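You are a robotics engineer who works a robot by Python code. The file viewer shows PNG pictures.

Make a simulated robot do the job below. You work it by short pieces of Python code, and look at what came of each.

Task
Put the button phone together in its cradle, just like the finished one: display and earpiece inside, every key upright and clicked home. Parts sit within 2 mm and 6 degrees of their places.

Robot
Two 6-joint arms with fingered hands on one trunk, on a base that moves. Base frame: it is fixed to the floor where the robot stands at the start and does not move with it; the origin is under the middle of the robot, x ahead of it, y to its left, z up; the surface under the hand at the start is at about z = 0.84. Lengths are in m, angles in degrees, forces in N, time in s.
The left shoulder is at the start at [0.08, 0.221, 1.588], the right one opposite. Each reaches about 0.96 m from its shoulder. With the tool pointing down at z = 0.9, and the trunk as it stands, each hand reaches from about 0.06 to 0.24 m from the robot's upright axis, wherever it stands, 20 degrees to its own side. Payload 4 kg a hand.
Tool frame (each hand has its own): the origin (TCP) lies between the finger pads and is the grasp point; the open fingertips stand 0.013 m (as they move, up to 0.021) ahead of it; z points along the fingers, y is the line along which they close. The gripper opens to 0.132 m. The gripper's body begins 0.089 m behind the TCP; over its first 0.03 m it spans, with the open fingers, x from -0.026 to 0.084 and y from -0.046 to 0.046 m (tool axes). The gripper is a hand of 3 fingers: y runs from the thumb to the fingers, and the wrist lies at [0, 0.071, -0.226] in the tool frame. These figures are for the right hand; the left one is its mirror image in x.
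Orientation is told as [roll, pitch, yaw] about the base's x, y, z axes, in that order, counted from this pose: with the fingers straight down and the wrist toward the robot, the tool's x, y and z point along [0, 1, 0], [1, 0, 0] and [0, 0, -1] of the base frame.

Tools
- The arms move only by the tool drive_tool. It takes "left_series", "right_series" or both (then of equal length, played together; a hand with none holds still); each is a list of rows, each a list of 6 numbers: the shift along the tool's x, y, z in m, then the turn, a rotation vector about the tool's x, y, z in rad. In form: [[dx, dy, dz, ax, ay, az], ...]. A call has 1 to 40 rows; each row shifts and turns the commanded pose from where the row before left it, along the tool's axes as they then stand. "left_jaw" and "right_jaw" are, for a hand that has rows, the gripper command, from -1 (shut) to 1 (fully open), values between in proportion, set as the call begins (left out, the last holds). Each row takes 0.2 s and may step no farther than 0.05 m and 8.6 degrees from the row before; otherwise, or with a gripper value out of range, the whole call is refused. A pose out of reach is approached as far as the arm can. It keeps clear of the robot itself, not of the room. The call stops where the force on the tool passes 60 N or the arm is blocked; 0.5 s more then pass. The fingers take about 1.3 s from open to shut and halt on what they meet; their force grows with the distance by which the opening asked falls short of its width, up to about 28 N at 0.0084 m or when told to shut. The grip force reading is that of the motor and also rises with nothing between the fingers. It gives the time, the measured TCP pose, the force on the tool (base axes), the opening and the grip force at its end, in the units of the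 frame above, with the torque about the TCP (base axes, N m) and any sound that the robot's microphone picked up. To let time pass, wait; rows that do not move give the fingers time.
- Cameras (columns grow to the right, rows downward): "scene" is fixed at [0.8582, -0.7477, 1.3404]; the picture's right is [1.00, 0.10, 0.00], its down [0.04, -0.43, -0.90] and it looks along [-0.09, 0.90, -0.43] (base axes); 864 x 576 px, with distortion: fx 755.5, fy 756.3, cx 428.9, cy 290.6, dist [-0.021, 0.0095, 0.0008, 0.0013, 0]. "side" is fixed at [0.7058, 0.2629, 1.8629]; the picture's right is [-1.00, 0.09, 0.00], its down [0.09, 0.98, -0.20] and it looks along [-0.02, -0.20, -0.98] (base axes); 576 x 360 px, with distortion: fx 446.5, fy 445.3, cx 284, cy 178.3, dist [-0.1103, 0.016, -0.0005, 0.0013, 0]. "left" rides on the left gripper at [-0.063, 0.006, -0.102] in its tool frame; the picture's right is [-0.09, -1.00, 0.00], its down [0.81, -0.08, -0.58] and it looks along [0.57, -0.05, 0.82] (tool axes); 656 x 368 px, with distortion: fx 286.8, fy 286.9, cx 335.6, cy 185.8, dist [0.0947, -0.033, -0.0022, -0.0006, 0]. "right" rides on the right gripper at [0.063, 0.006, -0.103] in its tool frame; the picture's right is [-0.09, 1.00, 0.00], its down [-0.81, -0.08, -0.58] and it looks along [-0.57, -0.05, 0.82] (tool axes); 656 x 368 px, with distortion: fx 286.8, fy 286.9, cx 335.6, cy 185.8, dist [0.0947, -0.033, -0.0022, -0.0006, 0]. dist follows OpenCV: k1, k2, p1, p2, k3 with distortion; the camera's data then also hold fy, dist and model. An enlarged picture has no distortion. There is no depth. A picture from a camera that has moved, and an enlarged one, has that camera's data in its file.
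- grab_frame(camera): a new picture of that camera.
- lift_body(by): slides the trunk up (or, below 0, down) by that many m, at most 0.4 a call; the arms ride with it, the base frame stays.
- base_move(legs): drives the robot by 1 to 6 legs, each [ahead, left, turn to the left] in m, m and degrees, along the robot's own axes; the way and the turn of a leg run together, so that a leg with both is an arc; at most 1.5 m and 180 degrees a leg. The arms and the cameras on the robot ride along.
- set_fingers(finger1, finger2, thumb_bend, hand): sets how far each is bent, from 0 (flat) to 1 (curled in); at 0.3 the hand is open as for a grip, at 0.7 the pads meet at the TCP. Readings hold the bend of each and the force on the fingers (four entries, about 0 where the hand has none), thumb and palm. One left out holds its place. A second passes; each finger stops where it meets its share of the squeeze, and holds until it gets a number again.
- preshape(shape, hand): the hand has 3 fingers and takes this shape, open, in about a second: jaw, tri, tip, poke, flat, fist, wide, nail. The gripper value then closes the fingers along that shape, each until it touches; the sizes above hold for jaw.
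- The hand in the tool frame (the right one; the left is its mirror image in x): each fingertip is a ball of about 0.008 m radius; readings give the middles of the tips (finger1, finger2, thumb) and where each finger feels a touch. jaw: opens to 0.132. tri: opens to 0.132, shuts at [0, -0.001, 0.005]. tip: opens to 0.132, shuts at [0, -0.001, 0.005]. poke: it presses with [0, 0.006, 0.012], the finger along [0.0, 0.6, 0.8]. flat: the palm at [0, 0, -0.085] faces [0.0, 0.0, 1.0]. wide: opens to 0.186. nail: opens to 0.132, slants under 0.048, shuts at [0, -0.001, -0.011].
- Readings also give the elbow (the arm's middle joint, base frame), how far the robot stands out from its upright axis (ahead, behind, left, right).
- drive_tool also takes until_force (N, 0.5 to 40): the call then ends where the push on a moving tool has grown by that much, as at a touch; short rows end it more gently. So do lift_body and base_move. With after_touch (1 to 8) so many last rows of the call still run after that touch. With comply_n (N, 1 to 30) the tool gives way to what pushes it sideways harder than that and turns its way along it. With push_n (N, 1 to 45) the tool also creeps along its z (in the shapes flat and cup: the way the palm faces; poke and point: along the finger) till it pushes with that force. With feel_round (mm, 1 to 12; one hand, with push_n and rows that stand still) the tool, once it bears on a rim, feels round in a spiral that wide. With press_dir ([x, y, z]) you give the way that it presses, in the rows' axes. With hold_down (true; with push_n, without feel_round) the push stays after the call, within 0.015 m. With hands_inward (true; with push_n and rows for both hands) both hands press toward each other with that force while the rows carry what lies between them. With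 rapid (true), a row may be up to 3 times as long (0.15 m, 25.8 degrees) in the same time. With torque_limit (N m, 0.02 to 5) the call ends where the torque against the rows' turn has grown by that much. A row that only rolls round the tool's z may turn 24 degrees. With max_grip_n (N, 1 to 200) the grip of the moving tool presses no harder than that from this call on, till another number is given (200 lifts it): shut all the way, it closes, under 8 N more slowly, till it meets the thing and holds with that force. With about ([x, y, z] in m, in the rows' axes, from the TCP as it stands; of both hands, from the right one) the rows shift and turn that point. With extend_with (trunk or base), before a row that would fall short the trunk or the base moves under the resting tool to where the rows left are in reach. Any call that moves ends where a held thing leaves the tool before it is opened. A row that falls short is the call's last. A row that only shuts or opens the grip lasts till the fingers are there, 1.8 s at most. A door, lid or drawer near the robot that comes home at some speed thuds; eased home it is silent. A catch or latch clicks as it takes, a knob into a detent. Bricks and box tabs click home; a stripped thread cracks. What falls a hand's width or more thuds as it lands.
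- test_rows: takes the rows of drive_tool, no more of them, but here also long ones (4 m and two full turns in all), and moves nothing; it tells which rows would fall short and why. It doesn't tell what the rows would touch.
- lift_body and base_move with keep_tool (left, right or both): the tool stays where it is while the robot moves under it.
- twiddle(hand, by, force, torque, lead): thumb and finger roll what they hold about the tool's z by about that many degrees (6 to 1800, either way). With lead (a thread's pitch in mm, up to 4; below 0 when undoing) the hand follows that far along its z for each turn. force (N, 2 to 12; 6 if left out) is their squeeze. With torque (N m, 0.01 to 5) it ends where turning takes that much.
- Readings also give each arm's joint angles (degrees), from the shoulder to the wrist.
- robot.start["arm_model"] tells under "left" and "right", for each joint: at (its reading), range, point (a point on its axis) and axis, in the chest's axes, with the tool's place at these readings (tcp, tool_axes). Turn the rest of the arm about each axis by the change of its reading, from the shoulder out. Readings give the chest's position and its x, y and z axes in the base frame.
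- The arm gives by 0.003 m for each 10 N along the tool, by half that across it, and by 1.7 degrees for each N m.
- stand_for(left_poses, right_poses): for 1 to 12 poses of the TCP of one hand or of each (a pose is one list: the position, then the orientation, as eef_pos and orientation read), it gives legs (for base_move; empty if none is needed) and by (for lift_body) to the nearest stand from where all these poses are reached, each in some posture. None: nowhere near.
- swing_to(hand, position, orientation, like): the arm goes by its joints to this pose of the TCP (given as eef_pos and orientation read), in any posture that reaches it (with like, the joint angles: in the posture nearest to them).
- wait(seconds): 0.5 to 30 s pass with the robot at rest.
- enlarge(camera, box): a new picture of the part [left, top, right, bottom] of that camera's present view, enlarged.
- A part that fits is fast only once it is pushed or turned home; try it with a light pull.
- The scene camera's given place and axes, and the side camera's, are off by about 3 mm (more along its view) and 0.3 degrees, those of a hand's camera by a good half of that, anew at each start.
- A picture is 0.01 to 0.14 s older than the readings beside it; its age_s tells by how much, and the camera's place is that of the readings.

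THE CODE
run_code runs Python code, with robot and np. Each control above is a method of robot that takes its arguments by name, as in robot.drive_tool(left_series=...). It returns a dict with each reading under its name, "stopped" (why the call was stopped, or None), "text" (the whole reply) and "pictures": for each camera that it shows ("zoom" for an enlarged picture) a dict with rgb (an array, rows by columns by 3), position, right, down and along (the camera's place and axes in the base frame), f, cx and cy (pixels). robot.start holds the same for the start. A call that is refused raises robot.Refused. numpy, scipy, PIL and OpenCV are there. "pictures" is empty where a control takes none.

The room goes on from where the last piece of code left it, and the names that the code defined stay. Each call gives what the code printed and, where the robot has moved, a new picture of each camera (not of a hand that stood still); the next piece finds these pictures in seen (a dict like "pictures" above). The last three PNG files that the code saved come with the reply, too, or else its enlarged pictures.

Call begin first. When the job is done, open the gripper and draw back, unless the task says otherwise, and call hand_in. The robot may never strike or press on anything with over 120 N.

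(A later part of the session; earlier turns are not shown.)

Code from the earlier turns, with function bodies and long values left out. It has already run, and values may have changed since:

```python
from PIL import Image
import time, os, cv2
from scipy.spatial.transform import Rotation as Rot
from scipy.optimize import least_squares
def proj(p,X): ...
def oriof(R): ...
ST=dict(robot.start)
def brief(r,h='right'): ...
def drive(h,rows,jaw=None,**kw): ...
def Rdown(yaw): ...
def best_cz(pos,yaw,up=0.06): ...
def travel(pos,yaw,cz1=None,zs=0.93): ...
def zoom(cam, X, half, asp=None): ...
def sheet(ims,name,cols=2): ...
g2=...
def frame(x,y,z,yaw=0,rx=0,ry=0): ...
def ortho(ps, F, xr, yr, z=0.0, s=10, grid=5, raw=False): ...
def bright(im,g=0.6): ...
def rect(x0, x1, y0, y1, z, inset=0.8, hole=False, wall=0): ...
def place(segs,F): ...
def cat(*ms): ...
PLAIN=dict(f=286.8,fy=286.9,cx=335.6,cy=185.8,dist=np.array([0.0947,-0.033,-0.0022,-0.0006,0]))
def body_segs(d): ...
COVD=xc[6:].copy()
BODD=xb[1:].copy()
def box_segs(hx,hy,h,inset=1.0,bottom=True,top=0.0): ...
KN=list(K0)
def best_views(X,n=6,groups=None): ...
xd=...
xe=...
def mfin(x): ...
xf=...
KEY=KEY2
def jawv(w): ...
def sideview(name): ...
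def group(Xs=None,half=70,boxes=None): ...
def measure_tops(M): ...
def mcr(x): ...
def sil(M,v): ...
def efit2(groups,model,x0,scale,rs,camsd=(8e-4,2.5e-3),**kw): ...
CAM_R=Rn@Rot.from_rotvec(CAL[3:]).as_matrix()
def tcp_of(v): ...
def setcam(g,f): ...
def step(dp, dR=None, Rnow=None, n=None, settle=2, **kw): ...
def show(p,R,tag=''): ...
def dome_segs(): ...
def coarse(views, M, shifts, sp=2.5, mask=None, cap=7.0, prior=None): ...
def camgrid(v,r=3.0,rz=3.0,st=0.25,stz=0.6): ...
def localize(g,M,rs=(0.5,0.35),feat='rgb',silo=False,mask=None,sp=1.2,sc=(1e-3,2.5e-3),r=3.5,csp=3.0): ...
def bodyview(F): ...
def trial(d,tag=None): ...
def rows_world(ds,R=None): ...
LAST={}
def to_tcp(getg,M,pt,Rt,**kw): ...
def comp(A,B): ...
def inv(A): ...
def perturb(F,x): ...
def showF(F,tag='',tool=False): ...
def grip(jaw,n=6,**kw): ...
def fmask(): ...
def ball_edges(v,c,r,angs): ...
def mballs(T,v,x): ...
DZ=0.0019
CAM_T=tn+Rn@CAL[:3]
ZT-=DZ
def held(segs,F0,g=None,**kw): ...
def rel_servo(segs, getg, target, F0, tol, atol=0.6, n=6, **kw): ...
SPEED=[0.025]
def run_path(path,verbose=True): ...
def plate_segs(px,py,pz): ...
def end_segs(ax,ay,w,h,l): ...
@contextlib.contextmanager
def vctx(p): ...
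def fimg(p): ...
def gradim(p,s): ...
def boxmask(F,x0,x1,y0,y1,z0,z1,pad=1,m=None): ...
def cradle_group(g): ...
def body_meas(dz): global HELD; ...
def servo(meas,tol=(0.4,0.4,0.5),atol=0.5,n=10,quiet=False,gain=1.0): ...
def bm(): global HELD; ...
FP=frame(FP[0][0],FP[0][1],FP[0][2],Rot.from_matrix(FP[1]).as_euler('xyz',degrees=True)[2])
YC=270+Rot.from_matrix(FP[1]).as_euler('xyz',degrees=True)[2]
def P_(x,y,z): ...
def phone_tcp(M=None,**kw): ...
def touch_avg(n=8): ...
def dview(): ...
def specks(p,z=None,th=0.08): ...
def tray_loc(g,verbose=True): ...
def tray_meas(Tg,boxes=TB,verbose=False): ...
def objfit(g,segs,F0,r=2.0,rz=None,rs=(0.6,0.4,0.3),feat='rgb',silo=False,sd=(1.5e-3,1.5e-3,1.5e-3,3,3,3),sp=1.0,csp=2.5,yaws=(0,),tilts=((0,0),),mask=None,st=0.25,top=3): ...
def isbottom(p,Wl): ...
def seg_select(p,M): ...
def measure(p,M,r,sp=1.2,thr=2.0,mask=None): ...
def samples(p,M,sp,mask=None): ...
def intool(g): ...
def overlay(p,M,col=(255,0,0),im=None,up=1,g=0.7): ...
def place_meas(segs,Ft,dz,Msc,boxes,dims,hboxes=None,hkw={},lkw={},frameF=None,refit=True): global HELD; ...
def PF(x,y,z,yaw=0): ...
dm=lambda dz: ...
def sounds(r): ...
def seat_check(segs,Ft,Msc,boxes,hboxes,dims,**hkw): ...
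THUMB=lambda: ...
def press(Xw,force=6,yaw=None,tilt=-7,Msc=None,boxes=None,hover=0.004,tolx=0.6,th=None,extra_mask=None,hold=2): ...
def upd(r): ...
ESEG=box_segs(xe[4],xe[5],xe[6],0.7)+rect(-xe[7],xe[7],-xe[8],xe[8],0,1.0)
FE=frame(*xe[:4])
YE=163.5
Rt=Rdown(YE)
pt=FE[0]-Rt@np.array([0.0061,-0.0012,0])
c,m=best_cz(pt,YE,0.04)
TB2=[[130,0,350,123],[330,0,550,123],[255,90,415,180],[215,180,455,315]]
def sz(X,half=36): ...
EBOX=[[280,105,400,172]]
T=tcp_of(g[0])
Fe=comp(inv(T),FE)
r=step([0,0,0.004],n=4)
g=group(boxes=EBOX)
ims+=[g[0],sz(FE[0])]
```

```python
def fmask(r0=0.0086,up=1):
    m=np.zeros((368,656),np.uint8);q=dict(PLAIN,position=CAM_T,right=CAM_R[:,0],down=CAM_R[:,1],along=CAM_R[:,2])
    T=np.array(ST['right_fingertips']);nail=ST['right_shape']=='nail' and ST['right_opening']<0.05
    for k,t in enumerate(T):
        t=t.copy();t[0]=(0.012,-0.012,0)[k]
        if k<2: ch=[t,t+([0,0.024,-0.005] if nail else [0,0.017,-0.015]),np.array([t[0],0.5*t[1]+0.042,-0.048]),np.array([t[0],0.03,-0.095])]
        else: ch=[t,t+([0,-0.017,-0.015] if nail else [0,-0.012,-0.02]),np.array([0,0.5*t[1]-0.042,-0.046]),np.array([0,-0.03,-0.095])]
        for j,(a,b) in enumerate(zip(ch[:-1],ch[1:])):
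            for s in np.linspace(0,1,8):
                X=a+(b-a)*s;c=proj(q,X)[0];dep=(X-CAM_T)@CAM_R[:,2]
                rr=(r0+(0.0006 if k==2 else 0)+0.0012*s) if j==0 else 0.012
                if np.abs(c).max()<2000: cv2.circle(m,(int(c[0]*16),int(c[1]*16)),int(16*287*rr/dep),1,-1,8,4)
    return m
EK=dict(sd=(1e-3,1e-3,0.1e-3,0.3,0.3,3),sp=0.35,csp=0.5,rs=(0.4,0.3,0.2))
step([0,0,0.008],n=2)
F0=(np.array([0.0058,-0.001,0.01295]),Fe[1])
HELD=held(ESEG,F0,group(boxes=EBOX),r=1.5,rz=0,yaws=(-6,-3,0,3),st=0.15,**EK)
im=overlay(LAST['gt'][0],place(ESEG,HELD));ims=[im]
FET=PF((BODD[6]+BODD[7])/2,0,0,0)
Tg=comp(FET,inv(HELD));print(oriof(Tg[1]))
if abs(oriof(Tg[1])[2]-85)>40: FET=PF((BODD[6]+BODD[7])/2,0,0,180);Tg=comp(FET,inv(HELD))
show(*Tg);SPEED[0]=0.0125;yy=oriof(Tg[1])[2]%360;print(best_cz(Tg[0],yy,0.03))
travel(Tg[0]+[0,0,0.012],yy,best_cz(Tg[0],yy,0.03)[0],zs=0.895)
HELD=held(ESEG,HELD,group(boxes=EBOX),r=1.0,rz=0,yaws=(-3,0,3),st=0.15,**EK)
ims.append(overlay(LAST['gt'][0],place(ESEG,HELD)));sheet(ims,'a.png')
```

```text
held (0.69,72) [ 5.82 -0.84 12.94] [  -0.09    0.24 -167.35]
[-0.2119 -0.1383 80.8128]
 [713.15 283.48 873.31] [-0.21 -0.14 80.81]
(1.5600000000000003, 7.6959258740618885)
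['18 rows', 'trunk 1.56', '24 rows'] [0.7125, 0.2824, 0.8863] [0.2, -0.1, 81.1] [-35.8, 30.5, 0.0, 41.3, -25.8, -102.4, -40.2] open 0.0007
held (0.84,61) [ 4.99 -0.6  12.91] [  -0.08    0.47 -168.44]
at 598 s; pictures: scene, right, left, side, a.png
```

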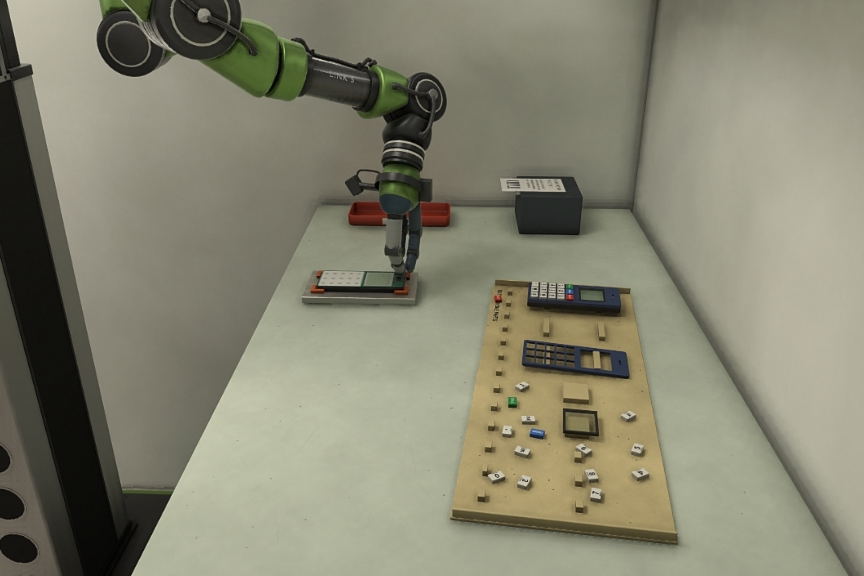

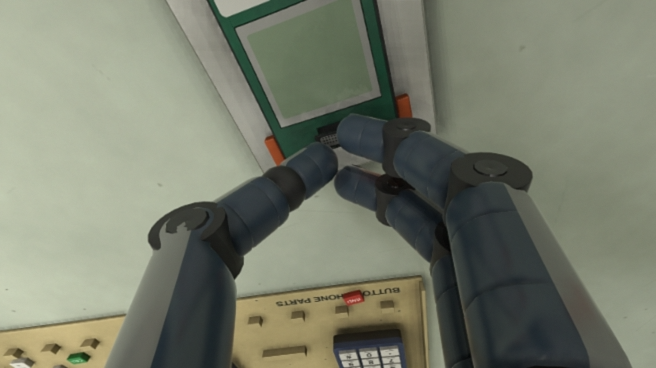

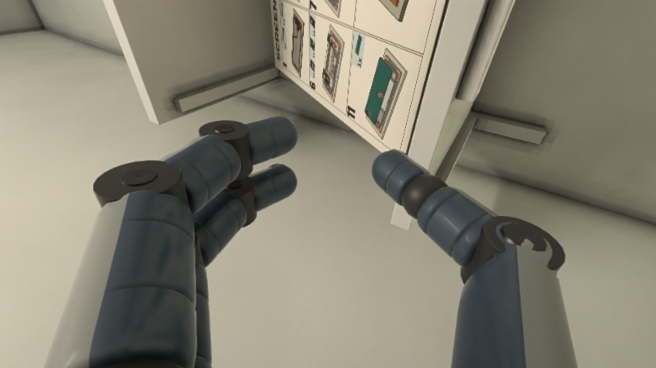

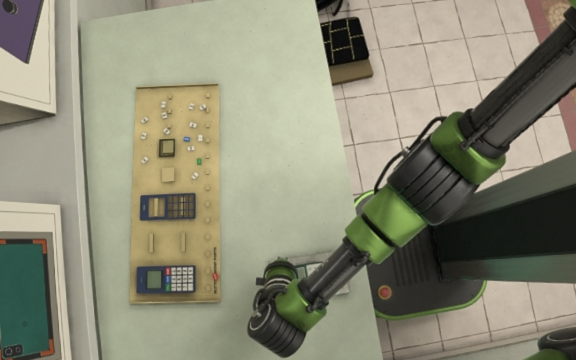

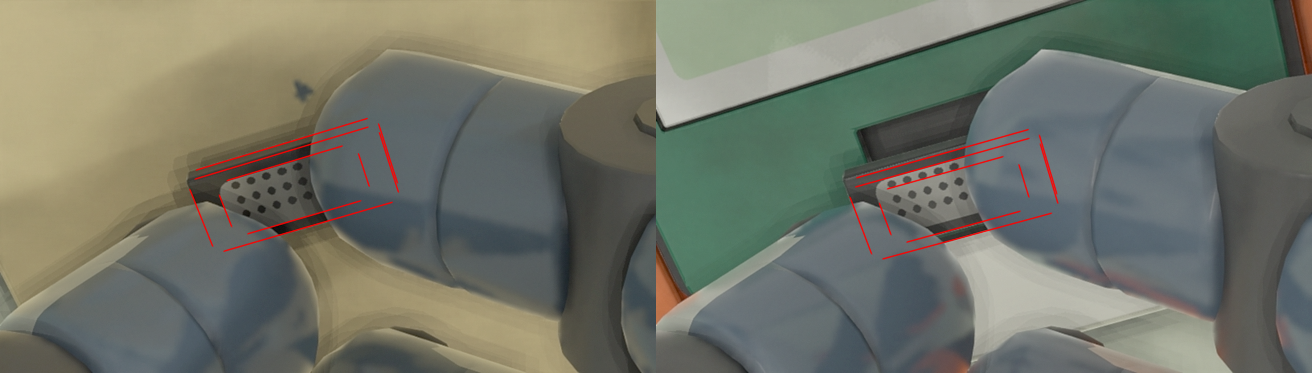

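```python
def make_template(F,hx,hy,views,s=10):
    o=[]
    for v in views:
        im=ortho(v,F,(-hx,hx),(-hy,hy),0,s,raw=True).astype(np.float32)
        l=np.log(im.mean(2)+8);o.append(l-np.median(l))
    xs=np.arange(-hx,hx,1/s);ys=np.arange(hy,-hy,-1/s);XX,YY=np.meshgrid(xs,ys)
    return dict(T=np.median(o,0),L=np.stack([XX,YY,XX*0],-1)/1000,hx=hx,hy=hy,s=s)
def tfit(v,tp,F0,mask=None,r=1.5,yaws=(-6,-3,0,3,6),sd=(1.5e-3,1.5e-3,0.15e-3,0.5,0.5,5),sub=2,segs=None,blur=None):
    if '_log' not in v:
        ppm=v['f']/np.linalg.norm(F0[0]-v['position'])/1000
        v['_log']=cv2.GaussianBlur(np.log(v['rgb'].astype(np.float32).mean(2)+8),(0,0),max(0.6,ppm*0.09))
    I=v['_log'];L=tp['L'][::sub,::sub].reshape(-1,3);T=tp['T'][::sub,::sub].ravel();q=dict(v);q.update(PLAIN)
    H,W=I.shape
    def visible(F):
        X=L@F[1].T+F[0];u=proj(v,X);ok=(u[:,0]>2)&(u[:,0]<W-3)&(u[:,1]>2)&(u[:,1]<H-3)
        if mask is not None:
            up=np.round(proj(q,X)).astype(int);ok&=mask[np.clip(up[:,1],0,367),np.clip(up[:,0],0,655)]==0
        return ok
    def samp(u): 
        u=u.astype(np.float32);return cv2.remap(I,u[...,0].reshape(-1,u.shape[-2]),u[...,1].reshape(-1,u.shape[-2]),cv2.INTER_LINEAR,borderMode=cv2.BORDER_REPLICATE)
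    def basis(ok):
        l=L[ok]*100;B=np.c_[np.ones(len(l)),l[:,0],l[:,1],l[:,0]**2,l[:,1]**2,l[:,0]*l[:,1]];return np.linalg.qr(B)[0]
    best=(-2,F0)
    ok=visible(F0)
    if ok.sum()<60: return F0,dict(ncc=-1,n=int(ok.sum()),sd=np.ones(6))
    if r:
        Q=basis(ok);t=T[ok]-Q@(Q.T@T[ok]);t/=np.linalg.norm(t)
        a=np.arange(-r,r+1e-6,0.15);sh=np.stack(np.meshgrid(a,a,[0]),-1).reshape(-1,3)/1000
        for y in yaws:
            F=perturb(F0,np.array([0,0,0,0,0,y]));X=L[ok]@F[1].T+F[0];u=proj(v,X)
            J=np.stack([(proj(v,X+np.eye(3)[k]*1e-3)-u)*1e3 for k in range(3)],2)
            V=samp(u[None]+np.einsum('nij,kj->kni',J,sh));V=V-(V@Q)@Q.T;c=(V@t)/np.maximum(np.linalg.norm(V,axis=1),1e-6)
            k=np.argmax(c)
            if c[k]>best[0]: best=(c[k],(F[0]+sh[k],F[1]))
    F=best[1];sd=np.array(sd)
    for it in range(2):
        ok=visible(F);Q=basis(ok);t=T[ok]-Q@(Q.T@T[ok]);Fb=F
        off=np.r_[Fb[0]-F0[0],np.degrees(Rot.from_matrix(F0[1].T@Fb[1]).as_rotvec())]/sd
        def f(y):
            G=perturb(Fb,y*sd);V=samp(proj(v,L[ok]@G[1].T+G[0])[None])[0].astype(float);V=V-Q@(Q.T@V);g=(V@t)/(t@t)
            e=(V/max(g,0.2)-t)/0.35;return np.r_[np.sign(e)*np.sqrt(np.log1p(e*e))*1.5,y+off]
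        def jac(y):
            st=np.array([4e-5,4e-5,6e-5,0.4,0.4,0.3])/sd
            return np.stack([(f(y+np.eye(6)[k]*st[k])-f(y-np.eye(6)[k]*st[k]))/(2*st[k]) for k in range(6)],1)
        s=least_squares(f,np.zeros(6),jac=jac,max_nfev=15);F=perturb(Fb,s.x*sd)
    V=samp(proj(v,L[ok]@F[1].T+F[0])[None])[0];V=V-Q@(Q.T@V)
    return F,dict(ncc=float(V@t/np.linalg.norm(V)/np.linalg.norm(t)),n=int(ok.sum()),sd=np.sqrt(np.diag(np.linalg.inv(s.jac.T@s.jac)))*sd)
def up19(F): return (F[0]+[0,0,DZ],F[1])
TE=make_template(up19(FE),3.1,7.5,best_views(FE[0]+[0,0,DZ]))
TK={}
for k in KN:
    F=frame(*KEY[k]);TK[k]=make_template(up19(F),4.55,7.0,best_views(F[0]+[0,0,DZ]))
def timg(tp): t=tp['T'];return np.dstack([np.uint8(np.clip((t-t.min())/(t.max()-t.min())*255,0,255))]*3)
sheet([timg(TE)]+[timg(TK[k]) for k in KN],'b.png',8)
gt=intool(group(boxes=EBOX));mk=fmask()
for i in range(2):
    HELD,info=tfit(gt[0],TE,(np.array([0.0058,-0.0008,0.01295]),Fe[1]),mk,sub=1 if i else 2);showF(HELD,'ear',True);print(info)
Image.fromarray(overlay(gt[0],place(ESEG,HELD),up=2)).save('a.png')
```

```text
ear [ 5.83 -0.77 12.97] [  -0.      0.19 -168.61]
{'ncc': 0.934896380142407, 'n': 744, 'sd': array([0.0001, 0.    , 0.0001, 0.4579, 0.3927, 0.3186])}
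ear [ 5.8  -0.77 13.04] [  -0.07    0.24 -168.59]
{'ncc': 0.9341788756250946, 'n': 2955, 'sd': array([0.    , 0.    , 0.0001, 0.3807, 0.2726, 0.1961])}
at 598 s; pictures: b.png, a.png
```

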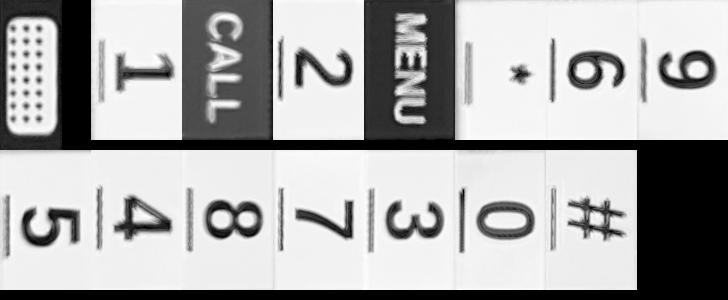

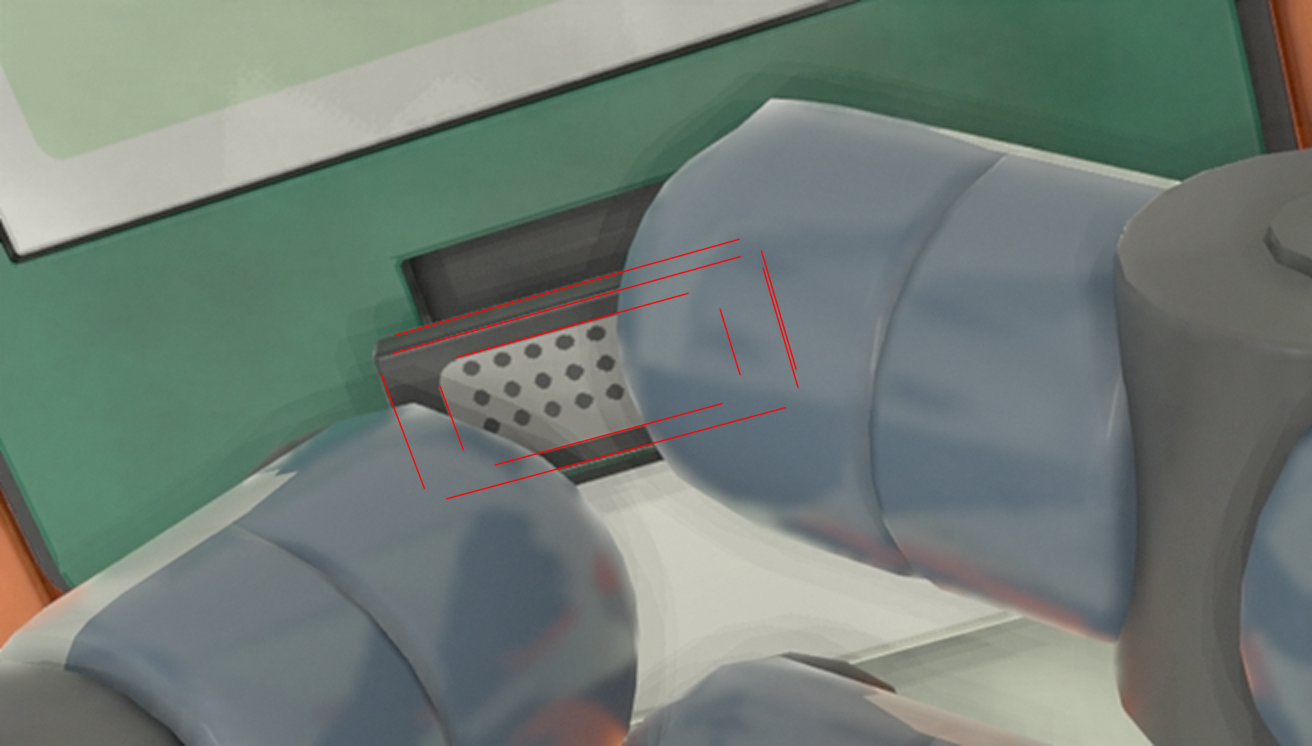

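```python
HELD_E=HELD
def fin_segs():
    s=[]
    for i in range(5):
        for j in range(3):
            cx,cy=(i-2)*12.5,(j-1)*17.47;s+=rect(cx-4.9,cx+4.9,cy-7.4,cy+7.4,2.55,1.2,False,2.5)
    return s+rect(-34.5,96.4,-29.75,29.75,0,5,False,4.6)
FF=frame(xf[0],xf[1],xf[2]-0.00255,xf[3])
slot=FF[0]+FF[1]@[0.0865,0,0]
# camera nearly over the slot, looking along the slot's length
yaw=165;R=Rdown(yaw);pos=slot-R@np.array([0.035,0.0,0]);pos[2]=0.89
print(pos,best_cz(pos,yaw,0.0))
travel(pos,yaw,best_cz(pos,yaw,0.0)[0],zs=0.895)
g=group([slot,FF[0]+FF[1]@[0.057,0,0]],half=55)+[];g2=group([slot,FF[0]+FF[1]@[0.057,0,0]],half=130)
sheet([g[0],g2[0]],'a.png');SL=(g,g2)
```

```text
[1.0329 0.2871 0.89  ] (1.18, -21.252316891421497)
Traceback (most recent call last):
  File "code78", line 13, in <module>
    travel(pos,yaw,best_cz(pos,yaw,0.0)[0],zs=0.895)
    ~~~~~~^^^^^^^^^^^^^^^^^^^^^^^^^^^^^^^^^^^^^^^^^^
  File "code16", line 76, in travel
    raise RuntimeError('no path')
RuntimeError: no path
at 598 s; pictures: none, as the robot has not moved
```

```python
pos=np.array([0.998,0.272,0.892]);yaw=178
print(best_cz(pos,yaw,0.0))
travel(pos,yaw,best_cz(pos,yaw,0.0)[0],zs=0.895)
g=group([slot],half=55);g2=group([FF[0]+FF[1]@[0.07,0,0],FF[0]+FF[1]@[0.02,0,0]],half=130)
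sheet([g[0],g2[0],g2[1]],'a.png');SL=(g,g2)
```

```text
(1.3, 15.150549939919607)
['20 rows', 'trunk 1.30', '18 rows'] [0.9975, 0.2713, 0.8923] [0.2, 0.3, 178.1] [-19.6, 53.8, 0.0, 44.1, -18.3, -61.6, -151.5] open 0.0007
at 611 s; pictures: scene, right, left, side, a.png
```

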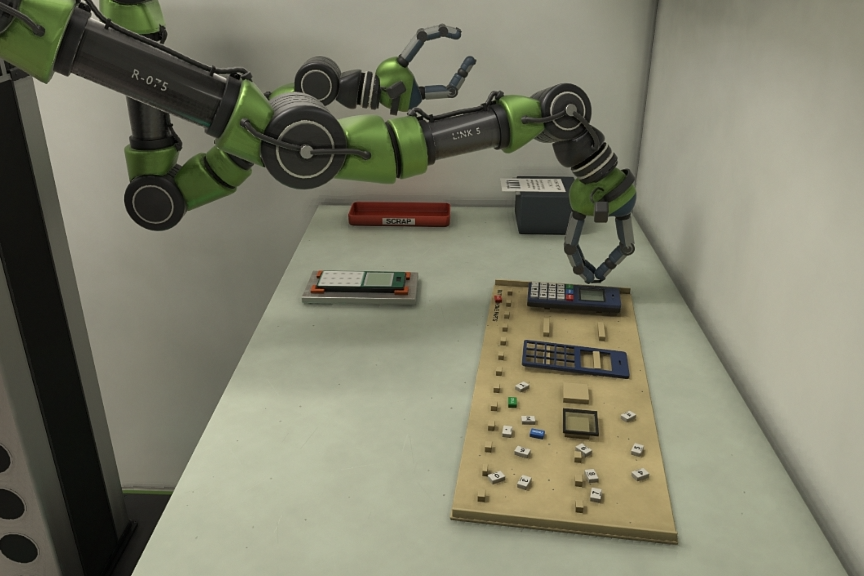

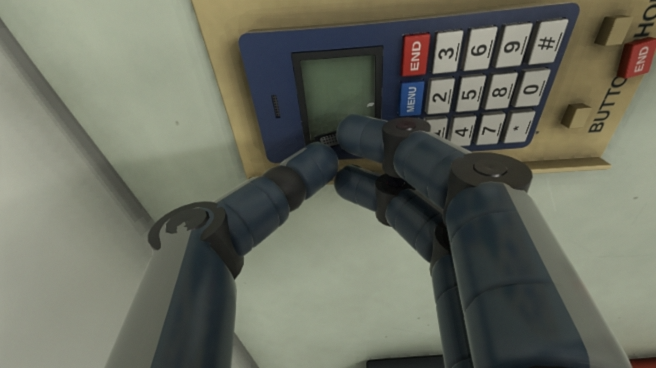

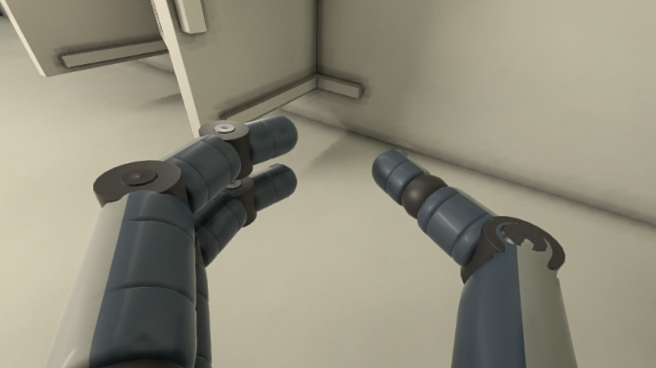

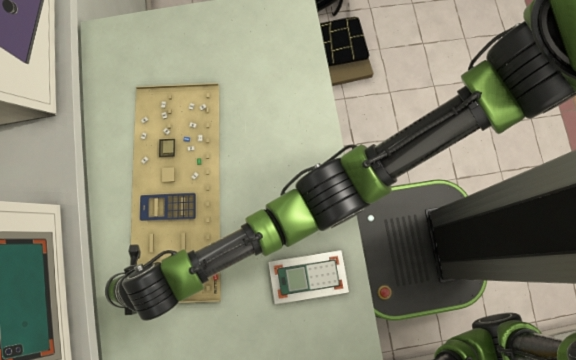

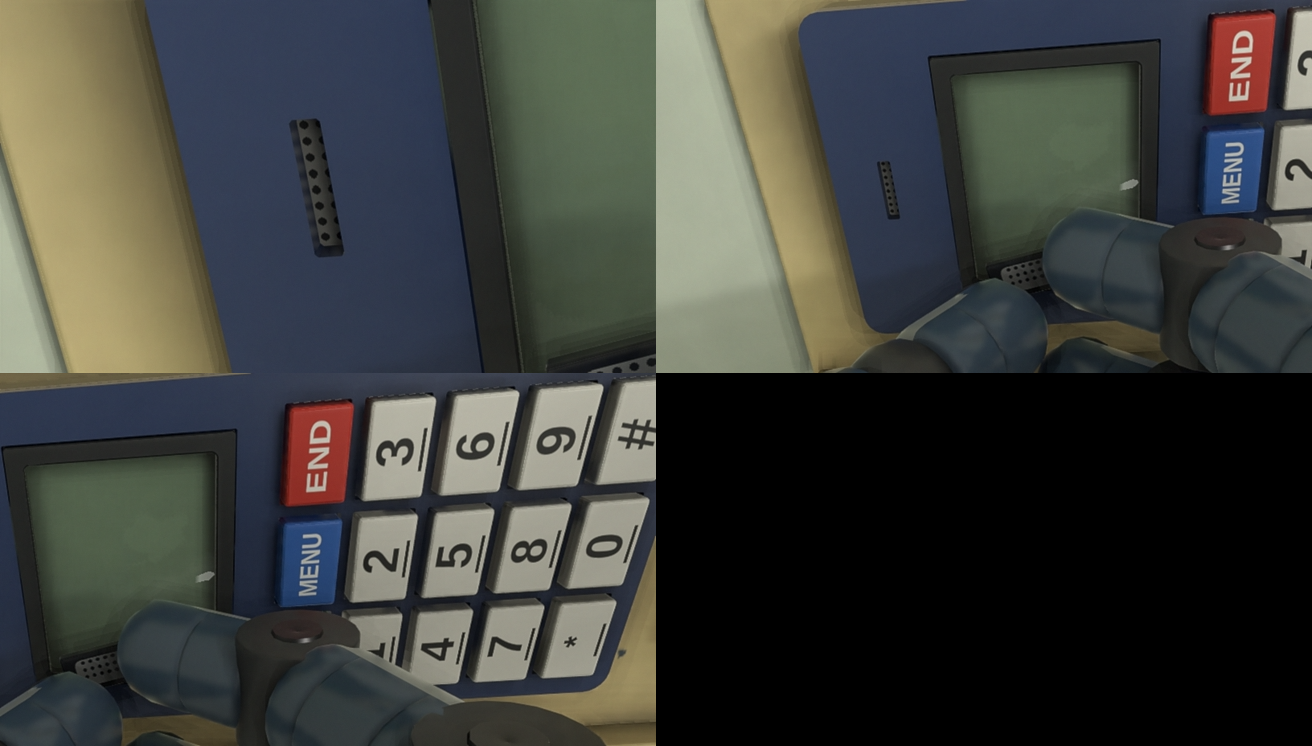

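```python
g,g2=SL;gg=[g[0],g2[0],g2[1],g2[-1]]
MF=place(fin_segs()+rect(38.26,75.88,-22.1,22.1,0,1.0,True,0),FF)
info=localize(gg,MF,mask=fmask(),r=4);print(info['inl'],info['n'],info['e']*1000)
a=bright(ortho(gg[0],FF,(80,93),(-9,9),-2.8,30,grid=1),0.5);b=bright(ortho(gg[0],FF,(80,93),(-9,9),0,30,grid=1),0.5)
def tview(flip):
    im=timg(TE);im=im[::-1,::-1] if flip else im;im=cv2.resize(im,None,fx=3,fy=3);o=np.zeros_like(a);x0=int((86.5-3.1-80)*30);y0=int(1.5*30)
    o[y0:y0+im.shape[0],x0:x0+im.shape[1]]=im
    for gx in range(80,93):
        for gy in range(-9,9): o[max(0,(9-gy)*30-1):(9-gy)*30+1,max(0,(gx-80)*30-1):(gx-80)*30+1]=(255,0,0)
    return o
sheet([b,a,tview(False),tview(True)],'a.png',4)
Image.fromarray(bright(ortho(gg[1:3],FF,(30,85),(-28,28),0,16,grid=1),0.6)).save('b.png')
```

```text
0.8938307030129125 697 [ 1.0555 -1.3508 -1.1148 -1.1898  0.5769  0.7313]
at 611 s; pictures: a.png, b.png
```

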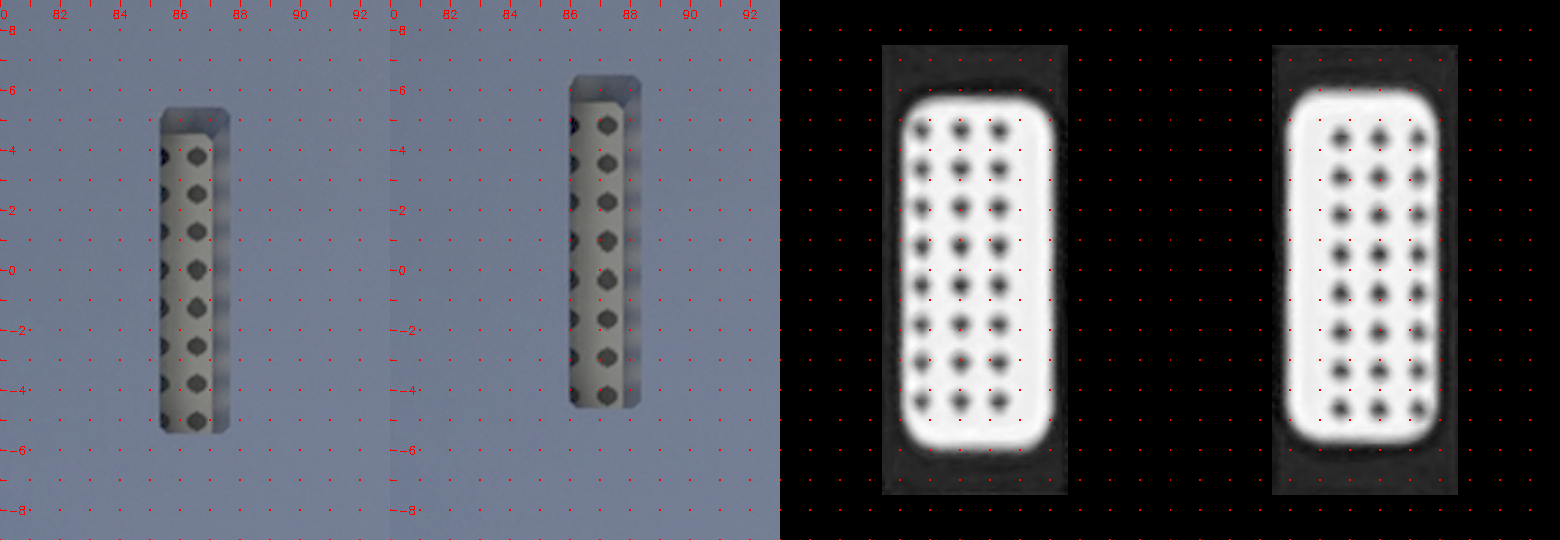

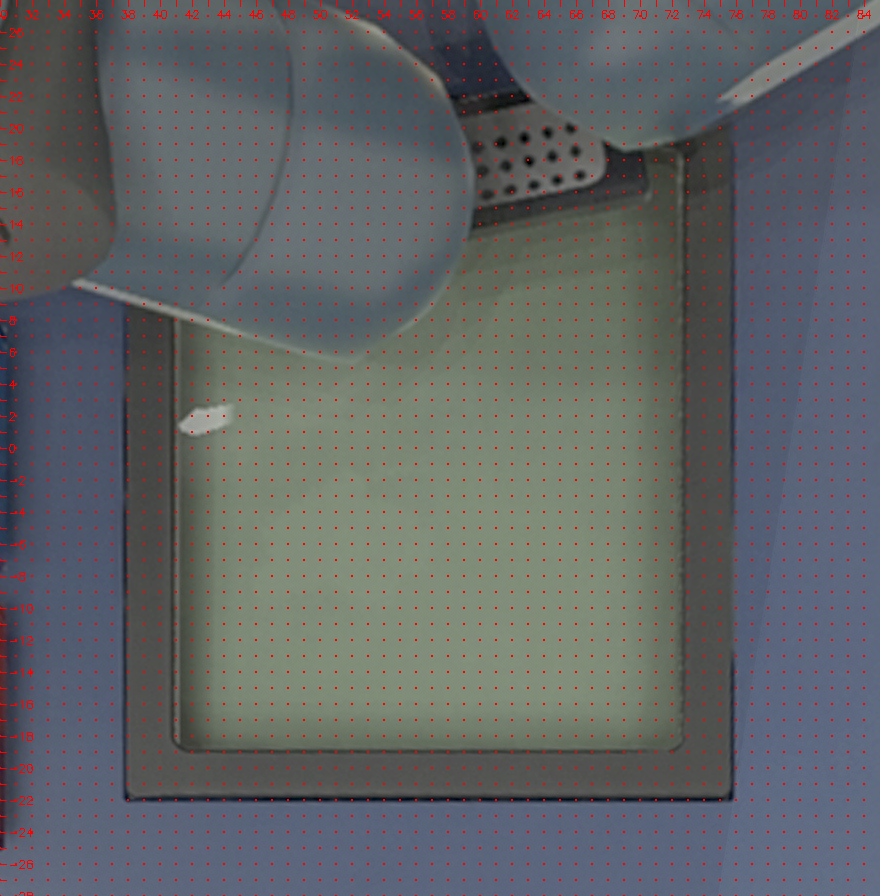

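```python
COVD[5]=37.65
HELD=HELD_E;FET=PF((BODD[6]+BODD[7])/2,0,0,0);Tg=comp(FET,inv(HELD));yy=oriof(Tg[1])[2]%360;show(*Tg)
travel(Tg[0]+[0,0,0.009],yy,best_cz(Tg[0],yy,0.03)[0],zs=0.895)
# scene model now: board outline, display edges, earpiece pocket
sg=body_segs(BODD);MP2=cat(place(sg[:4]+sg[8:],FP),place(rect(-xd[7],xd[7],-xd[8],xd[8],0,2.0)+rect(-xd[4],xd[4],-xd[5],xd[5],0,1.0),LAST['seat']))
def small_meas(tp,Ft,dz,Msc,boxes,hbox,dims,segs,r=0.6,lkw={},level=True,quiet=False):
    def meas():
        global HELD
        g=group(boxes=boxes+[hbox]);mk=fmask();nb=len(boxes);gt=intool(g[nb:])
        H0=(HELD[0].copy(),HELD[1]);H0[0][2]=HZ[0]
        HELD,i1=tfit(gt[0],tp,H0,mk,r=r,yaws=(-2,0,2));LAST['gt']=gt;LAST['i1']=i1
        gs=g[:nb]+[g[-1]];info=localize(gs,Msc,mask=boxmask(HELD,*dims,2,mk),**dict(dict(r=3.0),**lkw));setcam(g,gs[0])
        p,R=tcp_of(gs[0]);LAST['g']=g;LAST['tcp']=(p,R);LAST['info']=info
        rel=comp(inv(Ft),comp((p,R),HELD));e=Rot.from_matrix(rel[1]).as_euler('xyz',degrees=True);LAST['off']=rel[0]*1000;LAST['eul']=e
        if not quiet: print('   part off',(rel[0]*1000).round(2),e.round(1),'fit %.2f/%d ncc %.2f'%(info['inl'],info['n'],i1['ncc']),'held',(HELD[0]*1000).round(2),'Fz',ST['right_force'][2],np.array(ST['right_finger forces'])[[0,1,4]])
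        if info['inl']<0.55 or i1['ncc']<0.6: raise RuntimeError('weak fit')
        Tg=comp((Ft[0]+[0,0,dz],Ft[1]),inv(HELD));return Tg[0]-p,Tg[1]@R.T,R
    return meas
HZ=[0.013]
EB=[[190,0,450,146],[240,70,430,177]]
em=lambda dz:small_meas(TE,FET,dz,MP2,EB,EBOX[0],(-3.4,3.4,-7.9,7.9,-1.7,0),ESEG)
servo(em(0.004),tol=(0.5,0.5,0.8),atol=(0.8,0.8,0.6),n=6,quiet=True)
sheet([overlay(w,cat(MP2,place(ESEG,comp(LAST['tcp'],HELD)))) for w in LAST['g'][:3]]+[sz(FET[0])],'a.png')
```

```text
[713.12 283.55 873.41] [-0.22 -0.12 82.05]
['18 rows', 'trunk 1.56', '20 rows'] [0.714, 0.2833, 0.8844] [-0.1, 0.2, 82.4] [-36.0, 30.6, 0.0, 41.0, -26.5, -101.9, -41.0] open 0.0007
   part off [-0.01 -0.06 10.04] [-0.8  0.5 -2. ] fit 0.85/494 ncc 0.93 held [ 5.61 -0.84 13.08] Fz 0.0 [1.3 0.1 1.3]
   part off [ 0.92 -0.54  3.81] [-0.3  0.2 -0.4] fit 0.85/478 ncc 0.93 held [ 5.65 -0.84 13.01] Fz 0.1 [1.3 0.1 1.3]
   part off [-0.37  0.41  3.87] [0.1 0.3 0. ] fit 0.87/474 ncc 0.93 held [ 5.63 -0.84 13.05] Fz 0.7 [1.4 0.1 1.4]
  [2] err tool mm [-0.36 -0.33 -0.16] deg [-0.1  -0.27 -0.04] OK
at 625 s; pictures: scene, right, left, side, a.png
```

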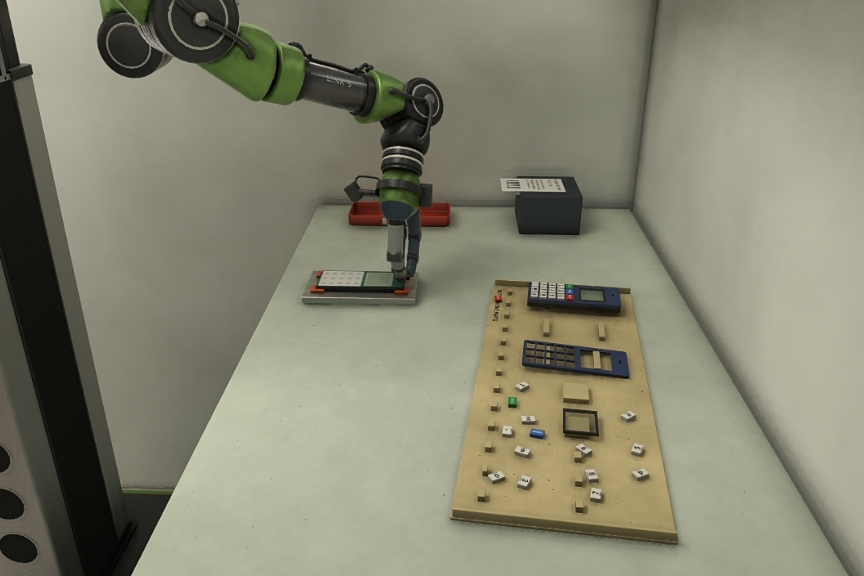

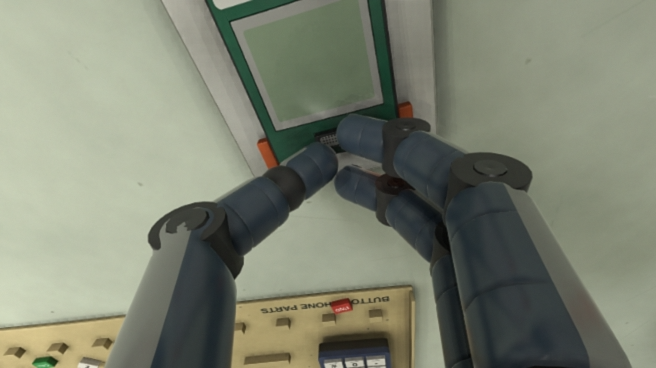

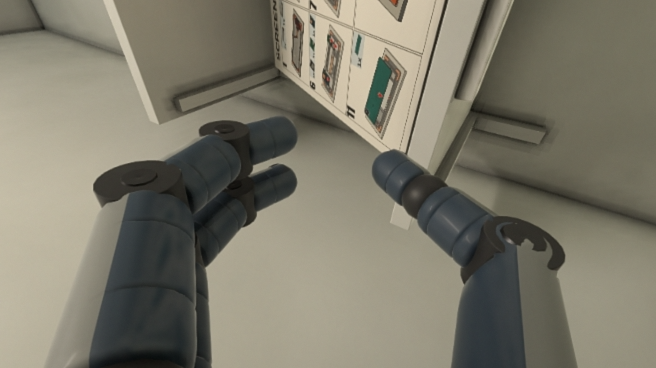

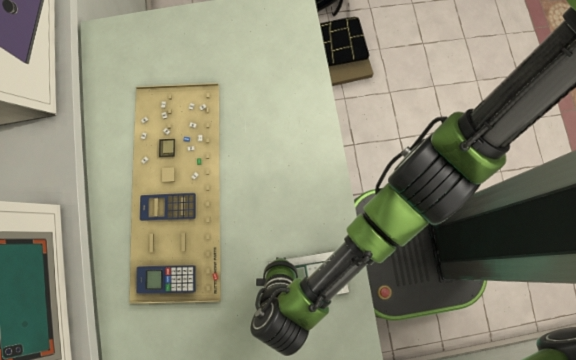

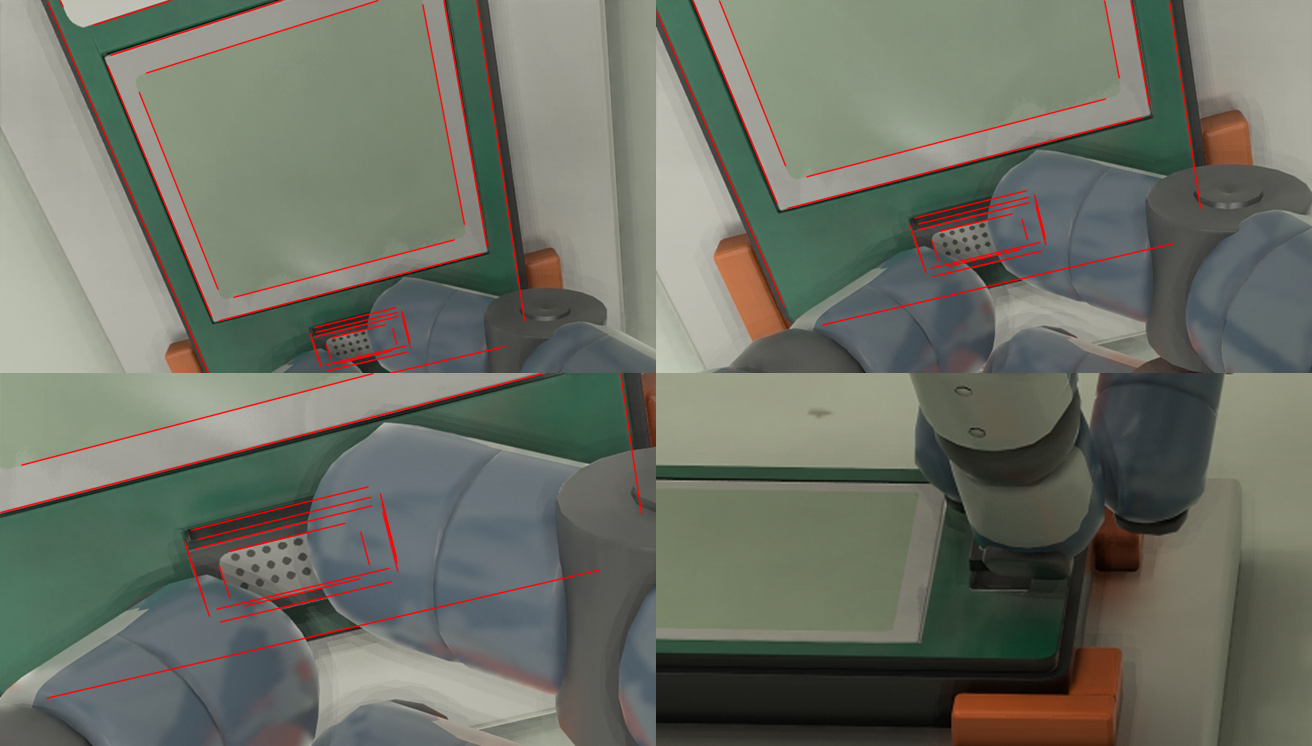

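```python
ok=servo(em(0.0021),tol=(0.16,0.18,0.45),atol=(1.0,1.0,0.9),n=30,quiet=True,gain=0.8)
ims=[overlay(LAST['g'][2],cat(MP2,place(ESEG,comp(LAST['tcp'],HELD))))]
if ok:
    r=grip(jawv(0.005),7)
    ims.append(group(boxes=EBOX)[0])
    step([0,0,0.008],n=3);ims+=[group(boxes=[[270,85,390,152]])[0],sz(FET[0])]
sheet(ims,'a.png')
```

```text
part off [-0.38  0.42  3.89] [0.1 0.3 0.1] fit 0.87/474 ncc 0.93 held [ 5.64 -0.84 13.03] Fz 0.7 [1.4 0.1 1.4]
   part off [-0.19  0.11  2.94] [0.2 0.2 0.1] fit 0.88/469 ncc 0.93 held [ 5.64 -0.84 13.03] Fz 0.5 [1.3 0.  1.3]
   part off [-0.01 -0.09  2.14] [0.2 0.2 0.1] fit 0.88/466 ncc 0.93 held [ 5.64 -0.84 13.02] Fz -0.7 [1.2 0.  1.3]
  [2] err tool mm [0.07 0.12 0.02] deg [-0.19 -0.25 -0.07] OK
grip: open 0.0041 gf 0.1 [0.0, 0.0, 0.0, 0.1, 0.1, 0.1] F [-0.6, 0.6, 0.3] [[0.0117, 0.0102, 0.0051], [-0.0113, 0.0103, 0.0053], [0.0003, -0.0111, 0.0032]] None
at 630 s; pictures: scene, right, side, a.png
```

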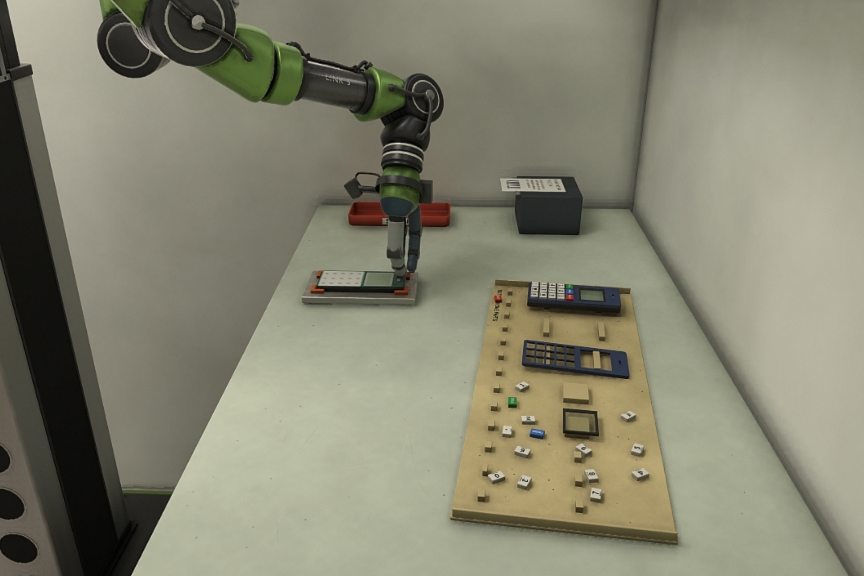

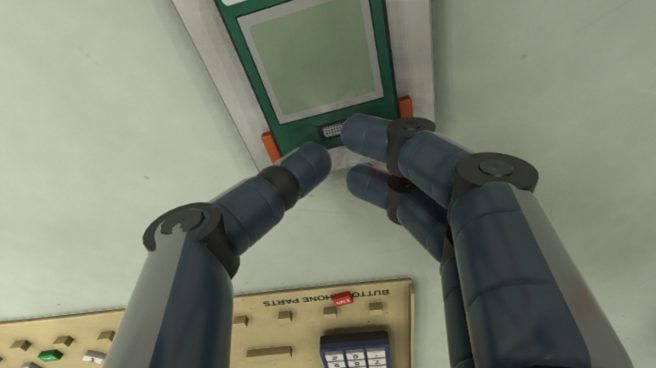

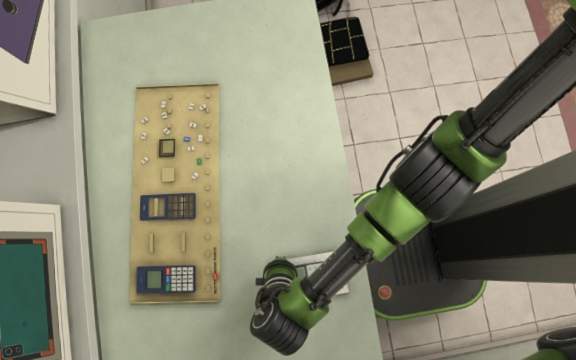

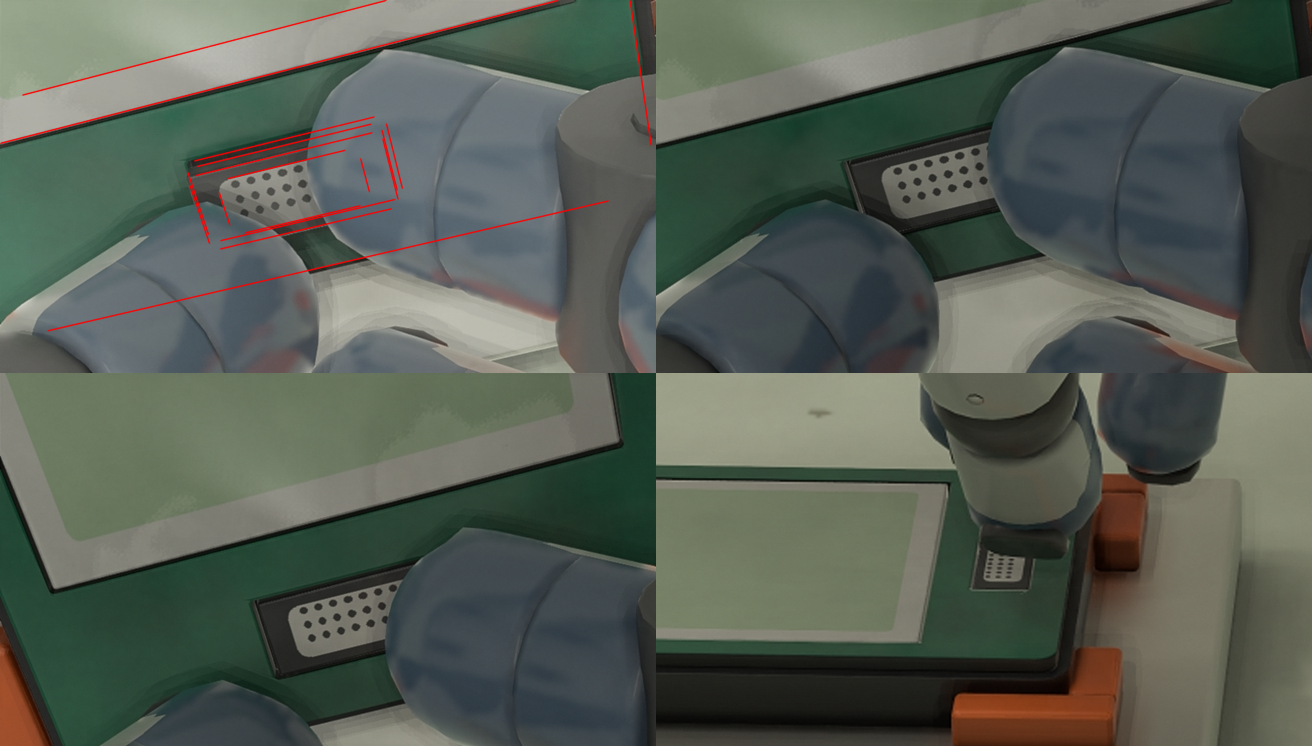

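```python
SPEED[0]=0.025
step([0,0,0.02],n=3);upd(robot.preshape(shape='nail',hand='right'));grip(jawv(0.024),9)
Y2=YC-90
travel(P_(68,0,22),Y2,None,zs=0.88)
MP3=cat(MP2,place(rect(-xe[7],xe[7],-xe[8],xe[8],0,1.0),FET))
r=press(FET[0],6,yaw=Y2,Msc=MP3,boxes=[[220,60,450,189],[220,150,450,279]],tolx=0.8);print(r.get('right_touch'))
g=group(boxes=[[220,110,400,211]]);step([0,0,0.015],n=3)
sheet([g[0],sz(FET[0])],'a.png')
```

```text
grip: open 0.024 gf 0.0 [0.0, 0.0, 0.0, 0.0, 0.0, 0.0] F [0.0, 0.5, 0.0] [[0.0122, 0.0205, -0.0111], [-0.013, 0.0203, -0.0112], [0.0, -0.0212, -0.0118]] None
['19 rows'] [0.6887, 0.2817, 0.882] [0.3, 0.0, -176.7] [-37.4, 5.5, 0.0, 77.3, -29.6, -53.1, -130.9] open 0.024
  [1] err tool mm [-0.14 -0.25  0.06] deg [-0.12  0.38 -0.03] OK
   >>> heard: snap t= 643.1
press: F [-0.8, -0.8, 8.0] [0.0, 0.1, 0.1, 0.0, 7.7, 0.1] sank 1.2 ['heard: snap'] None
[None, None, [0.0002, -0.0188, -0.0022]]
at 647 s; pictures: scene, right, side, a.png
```

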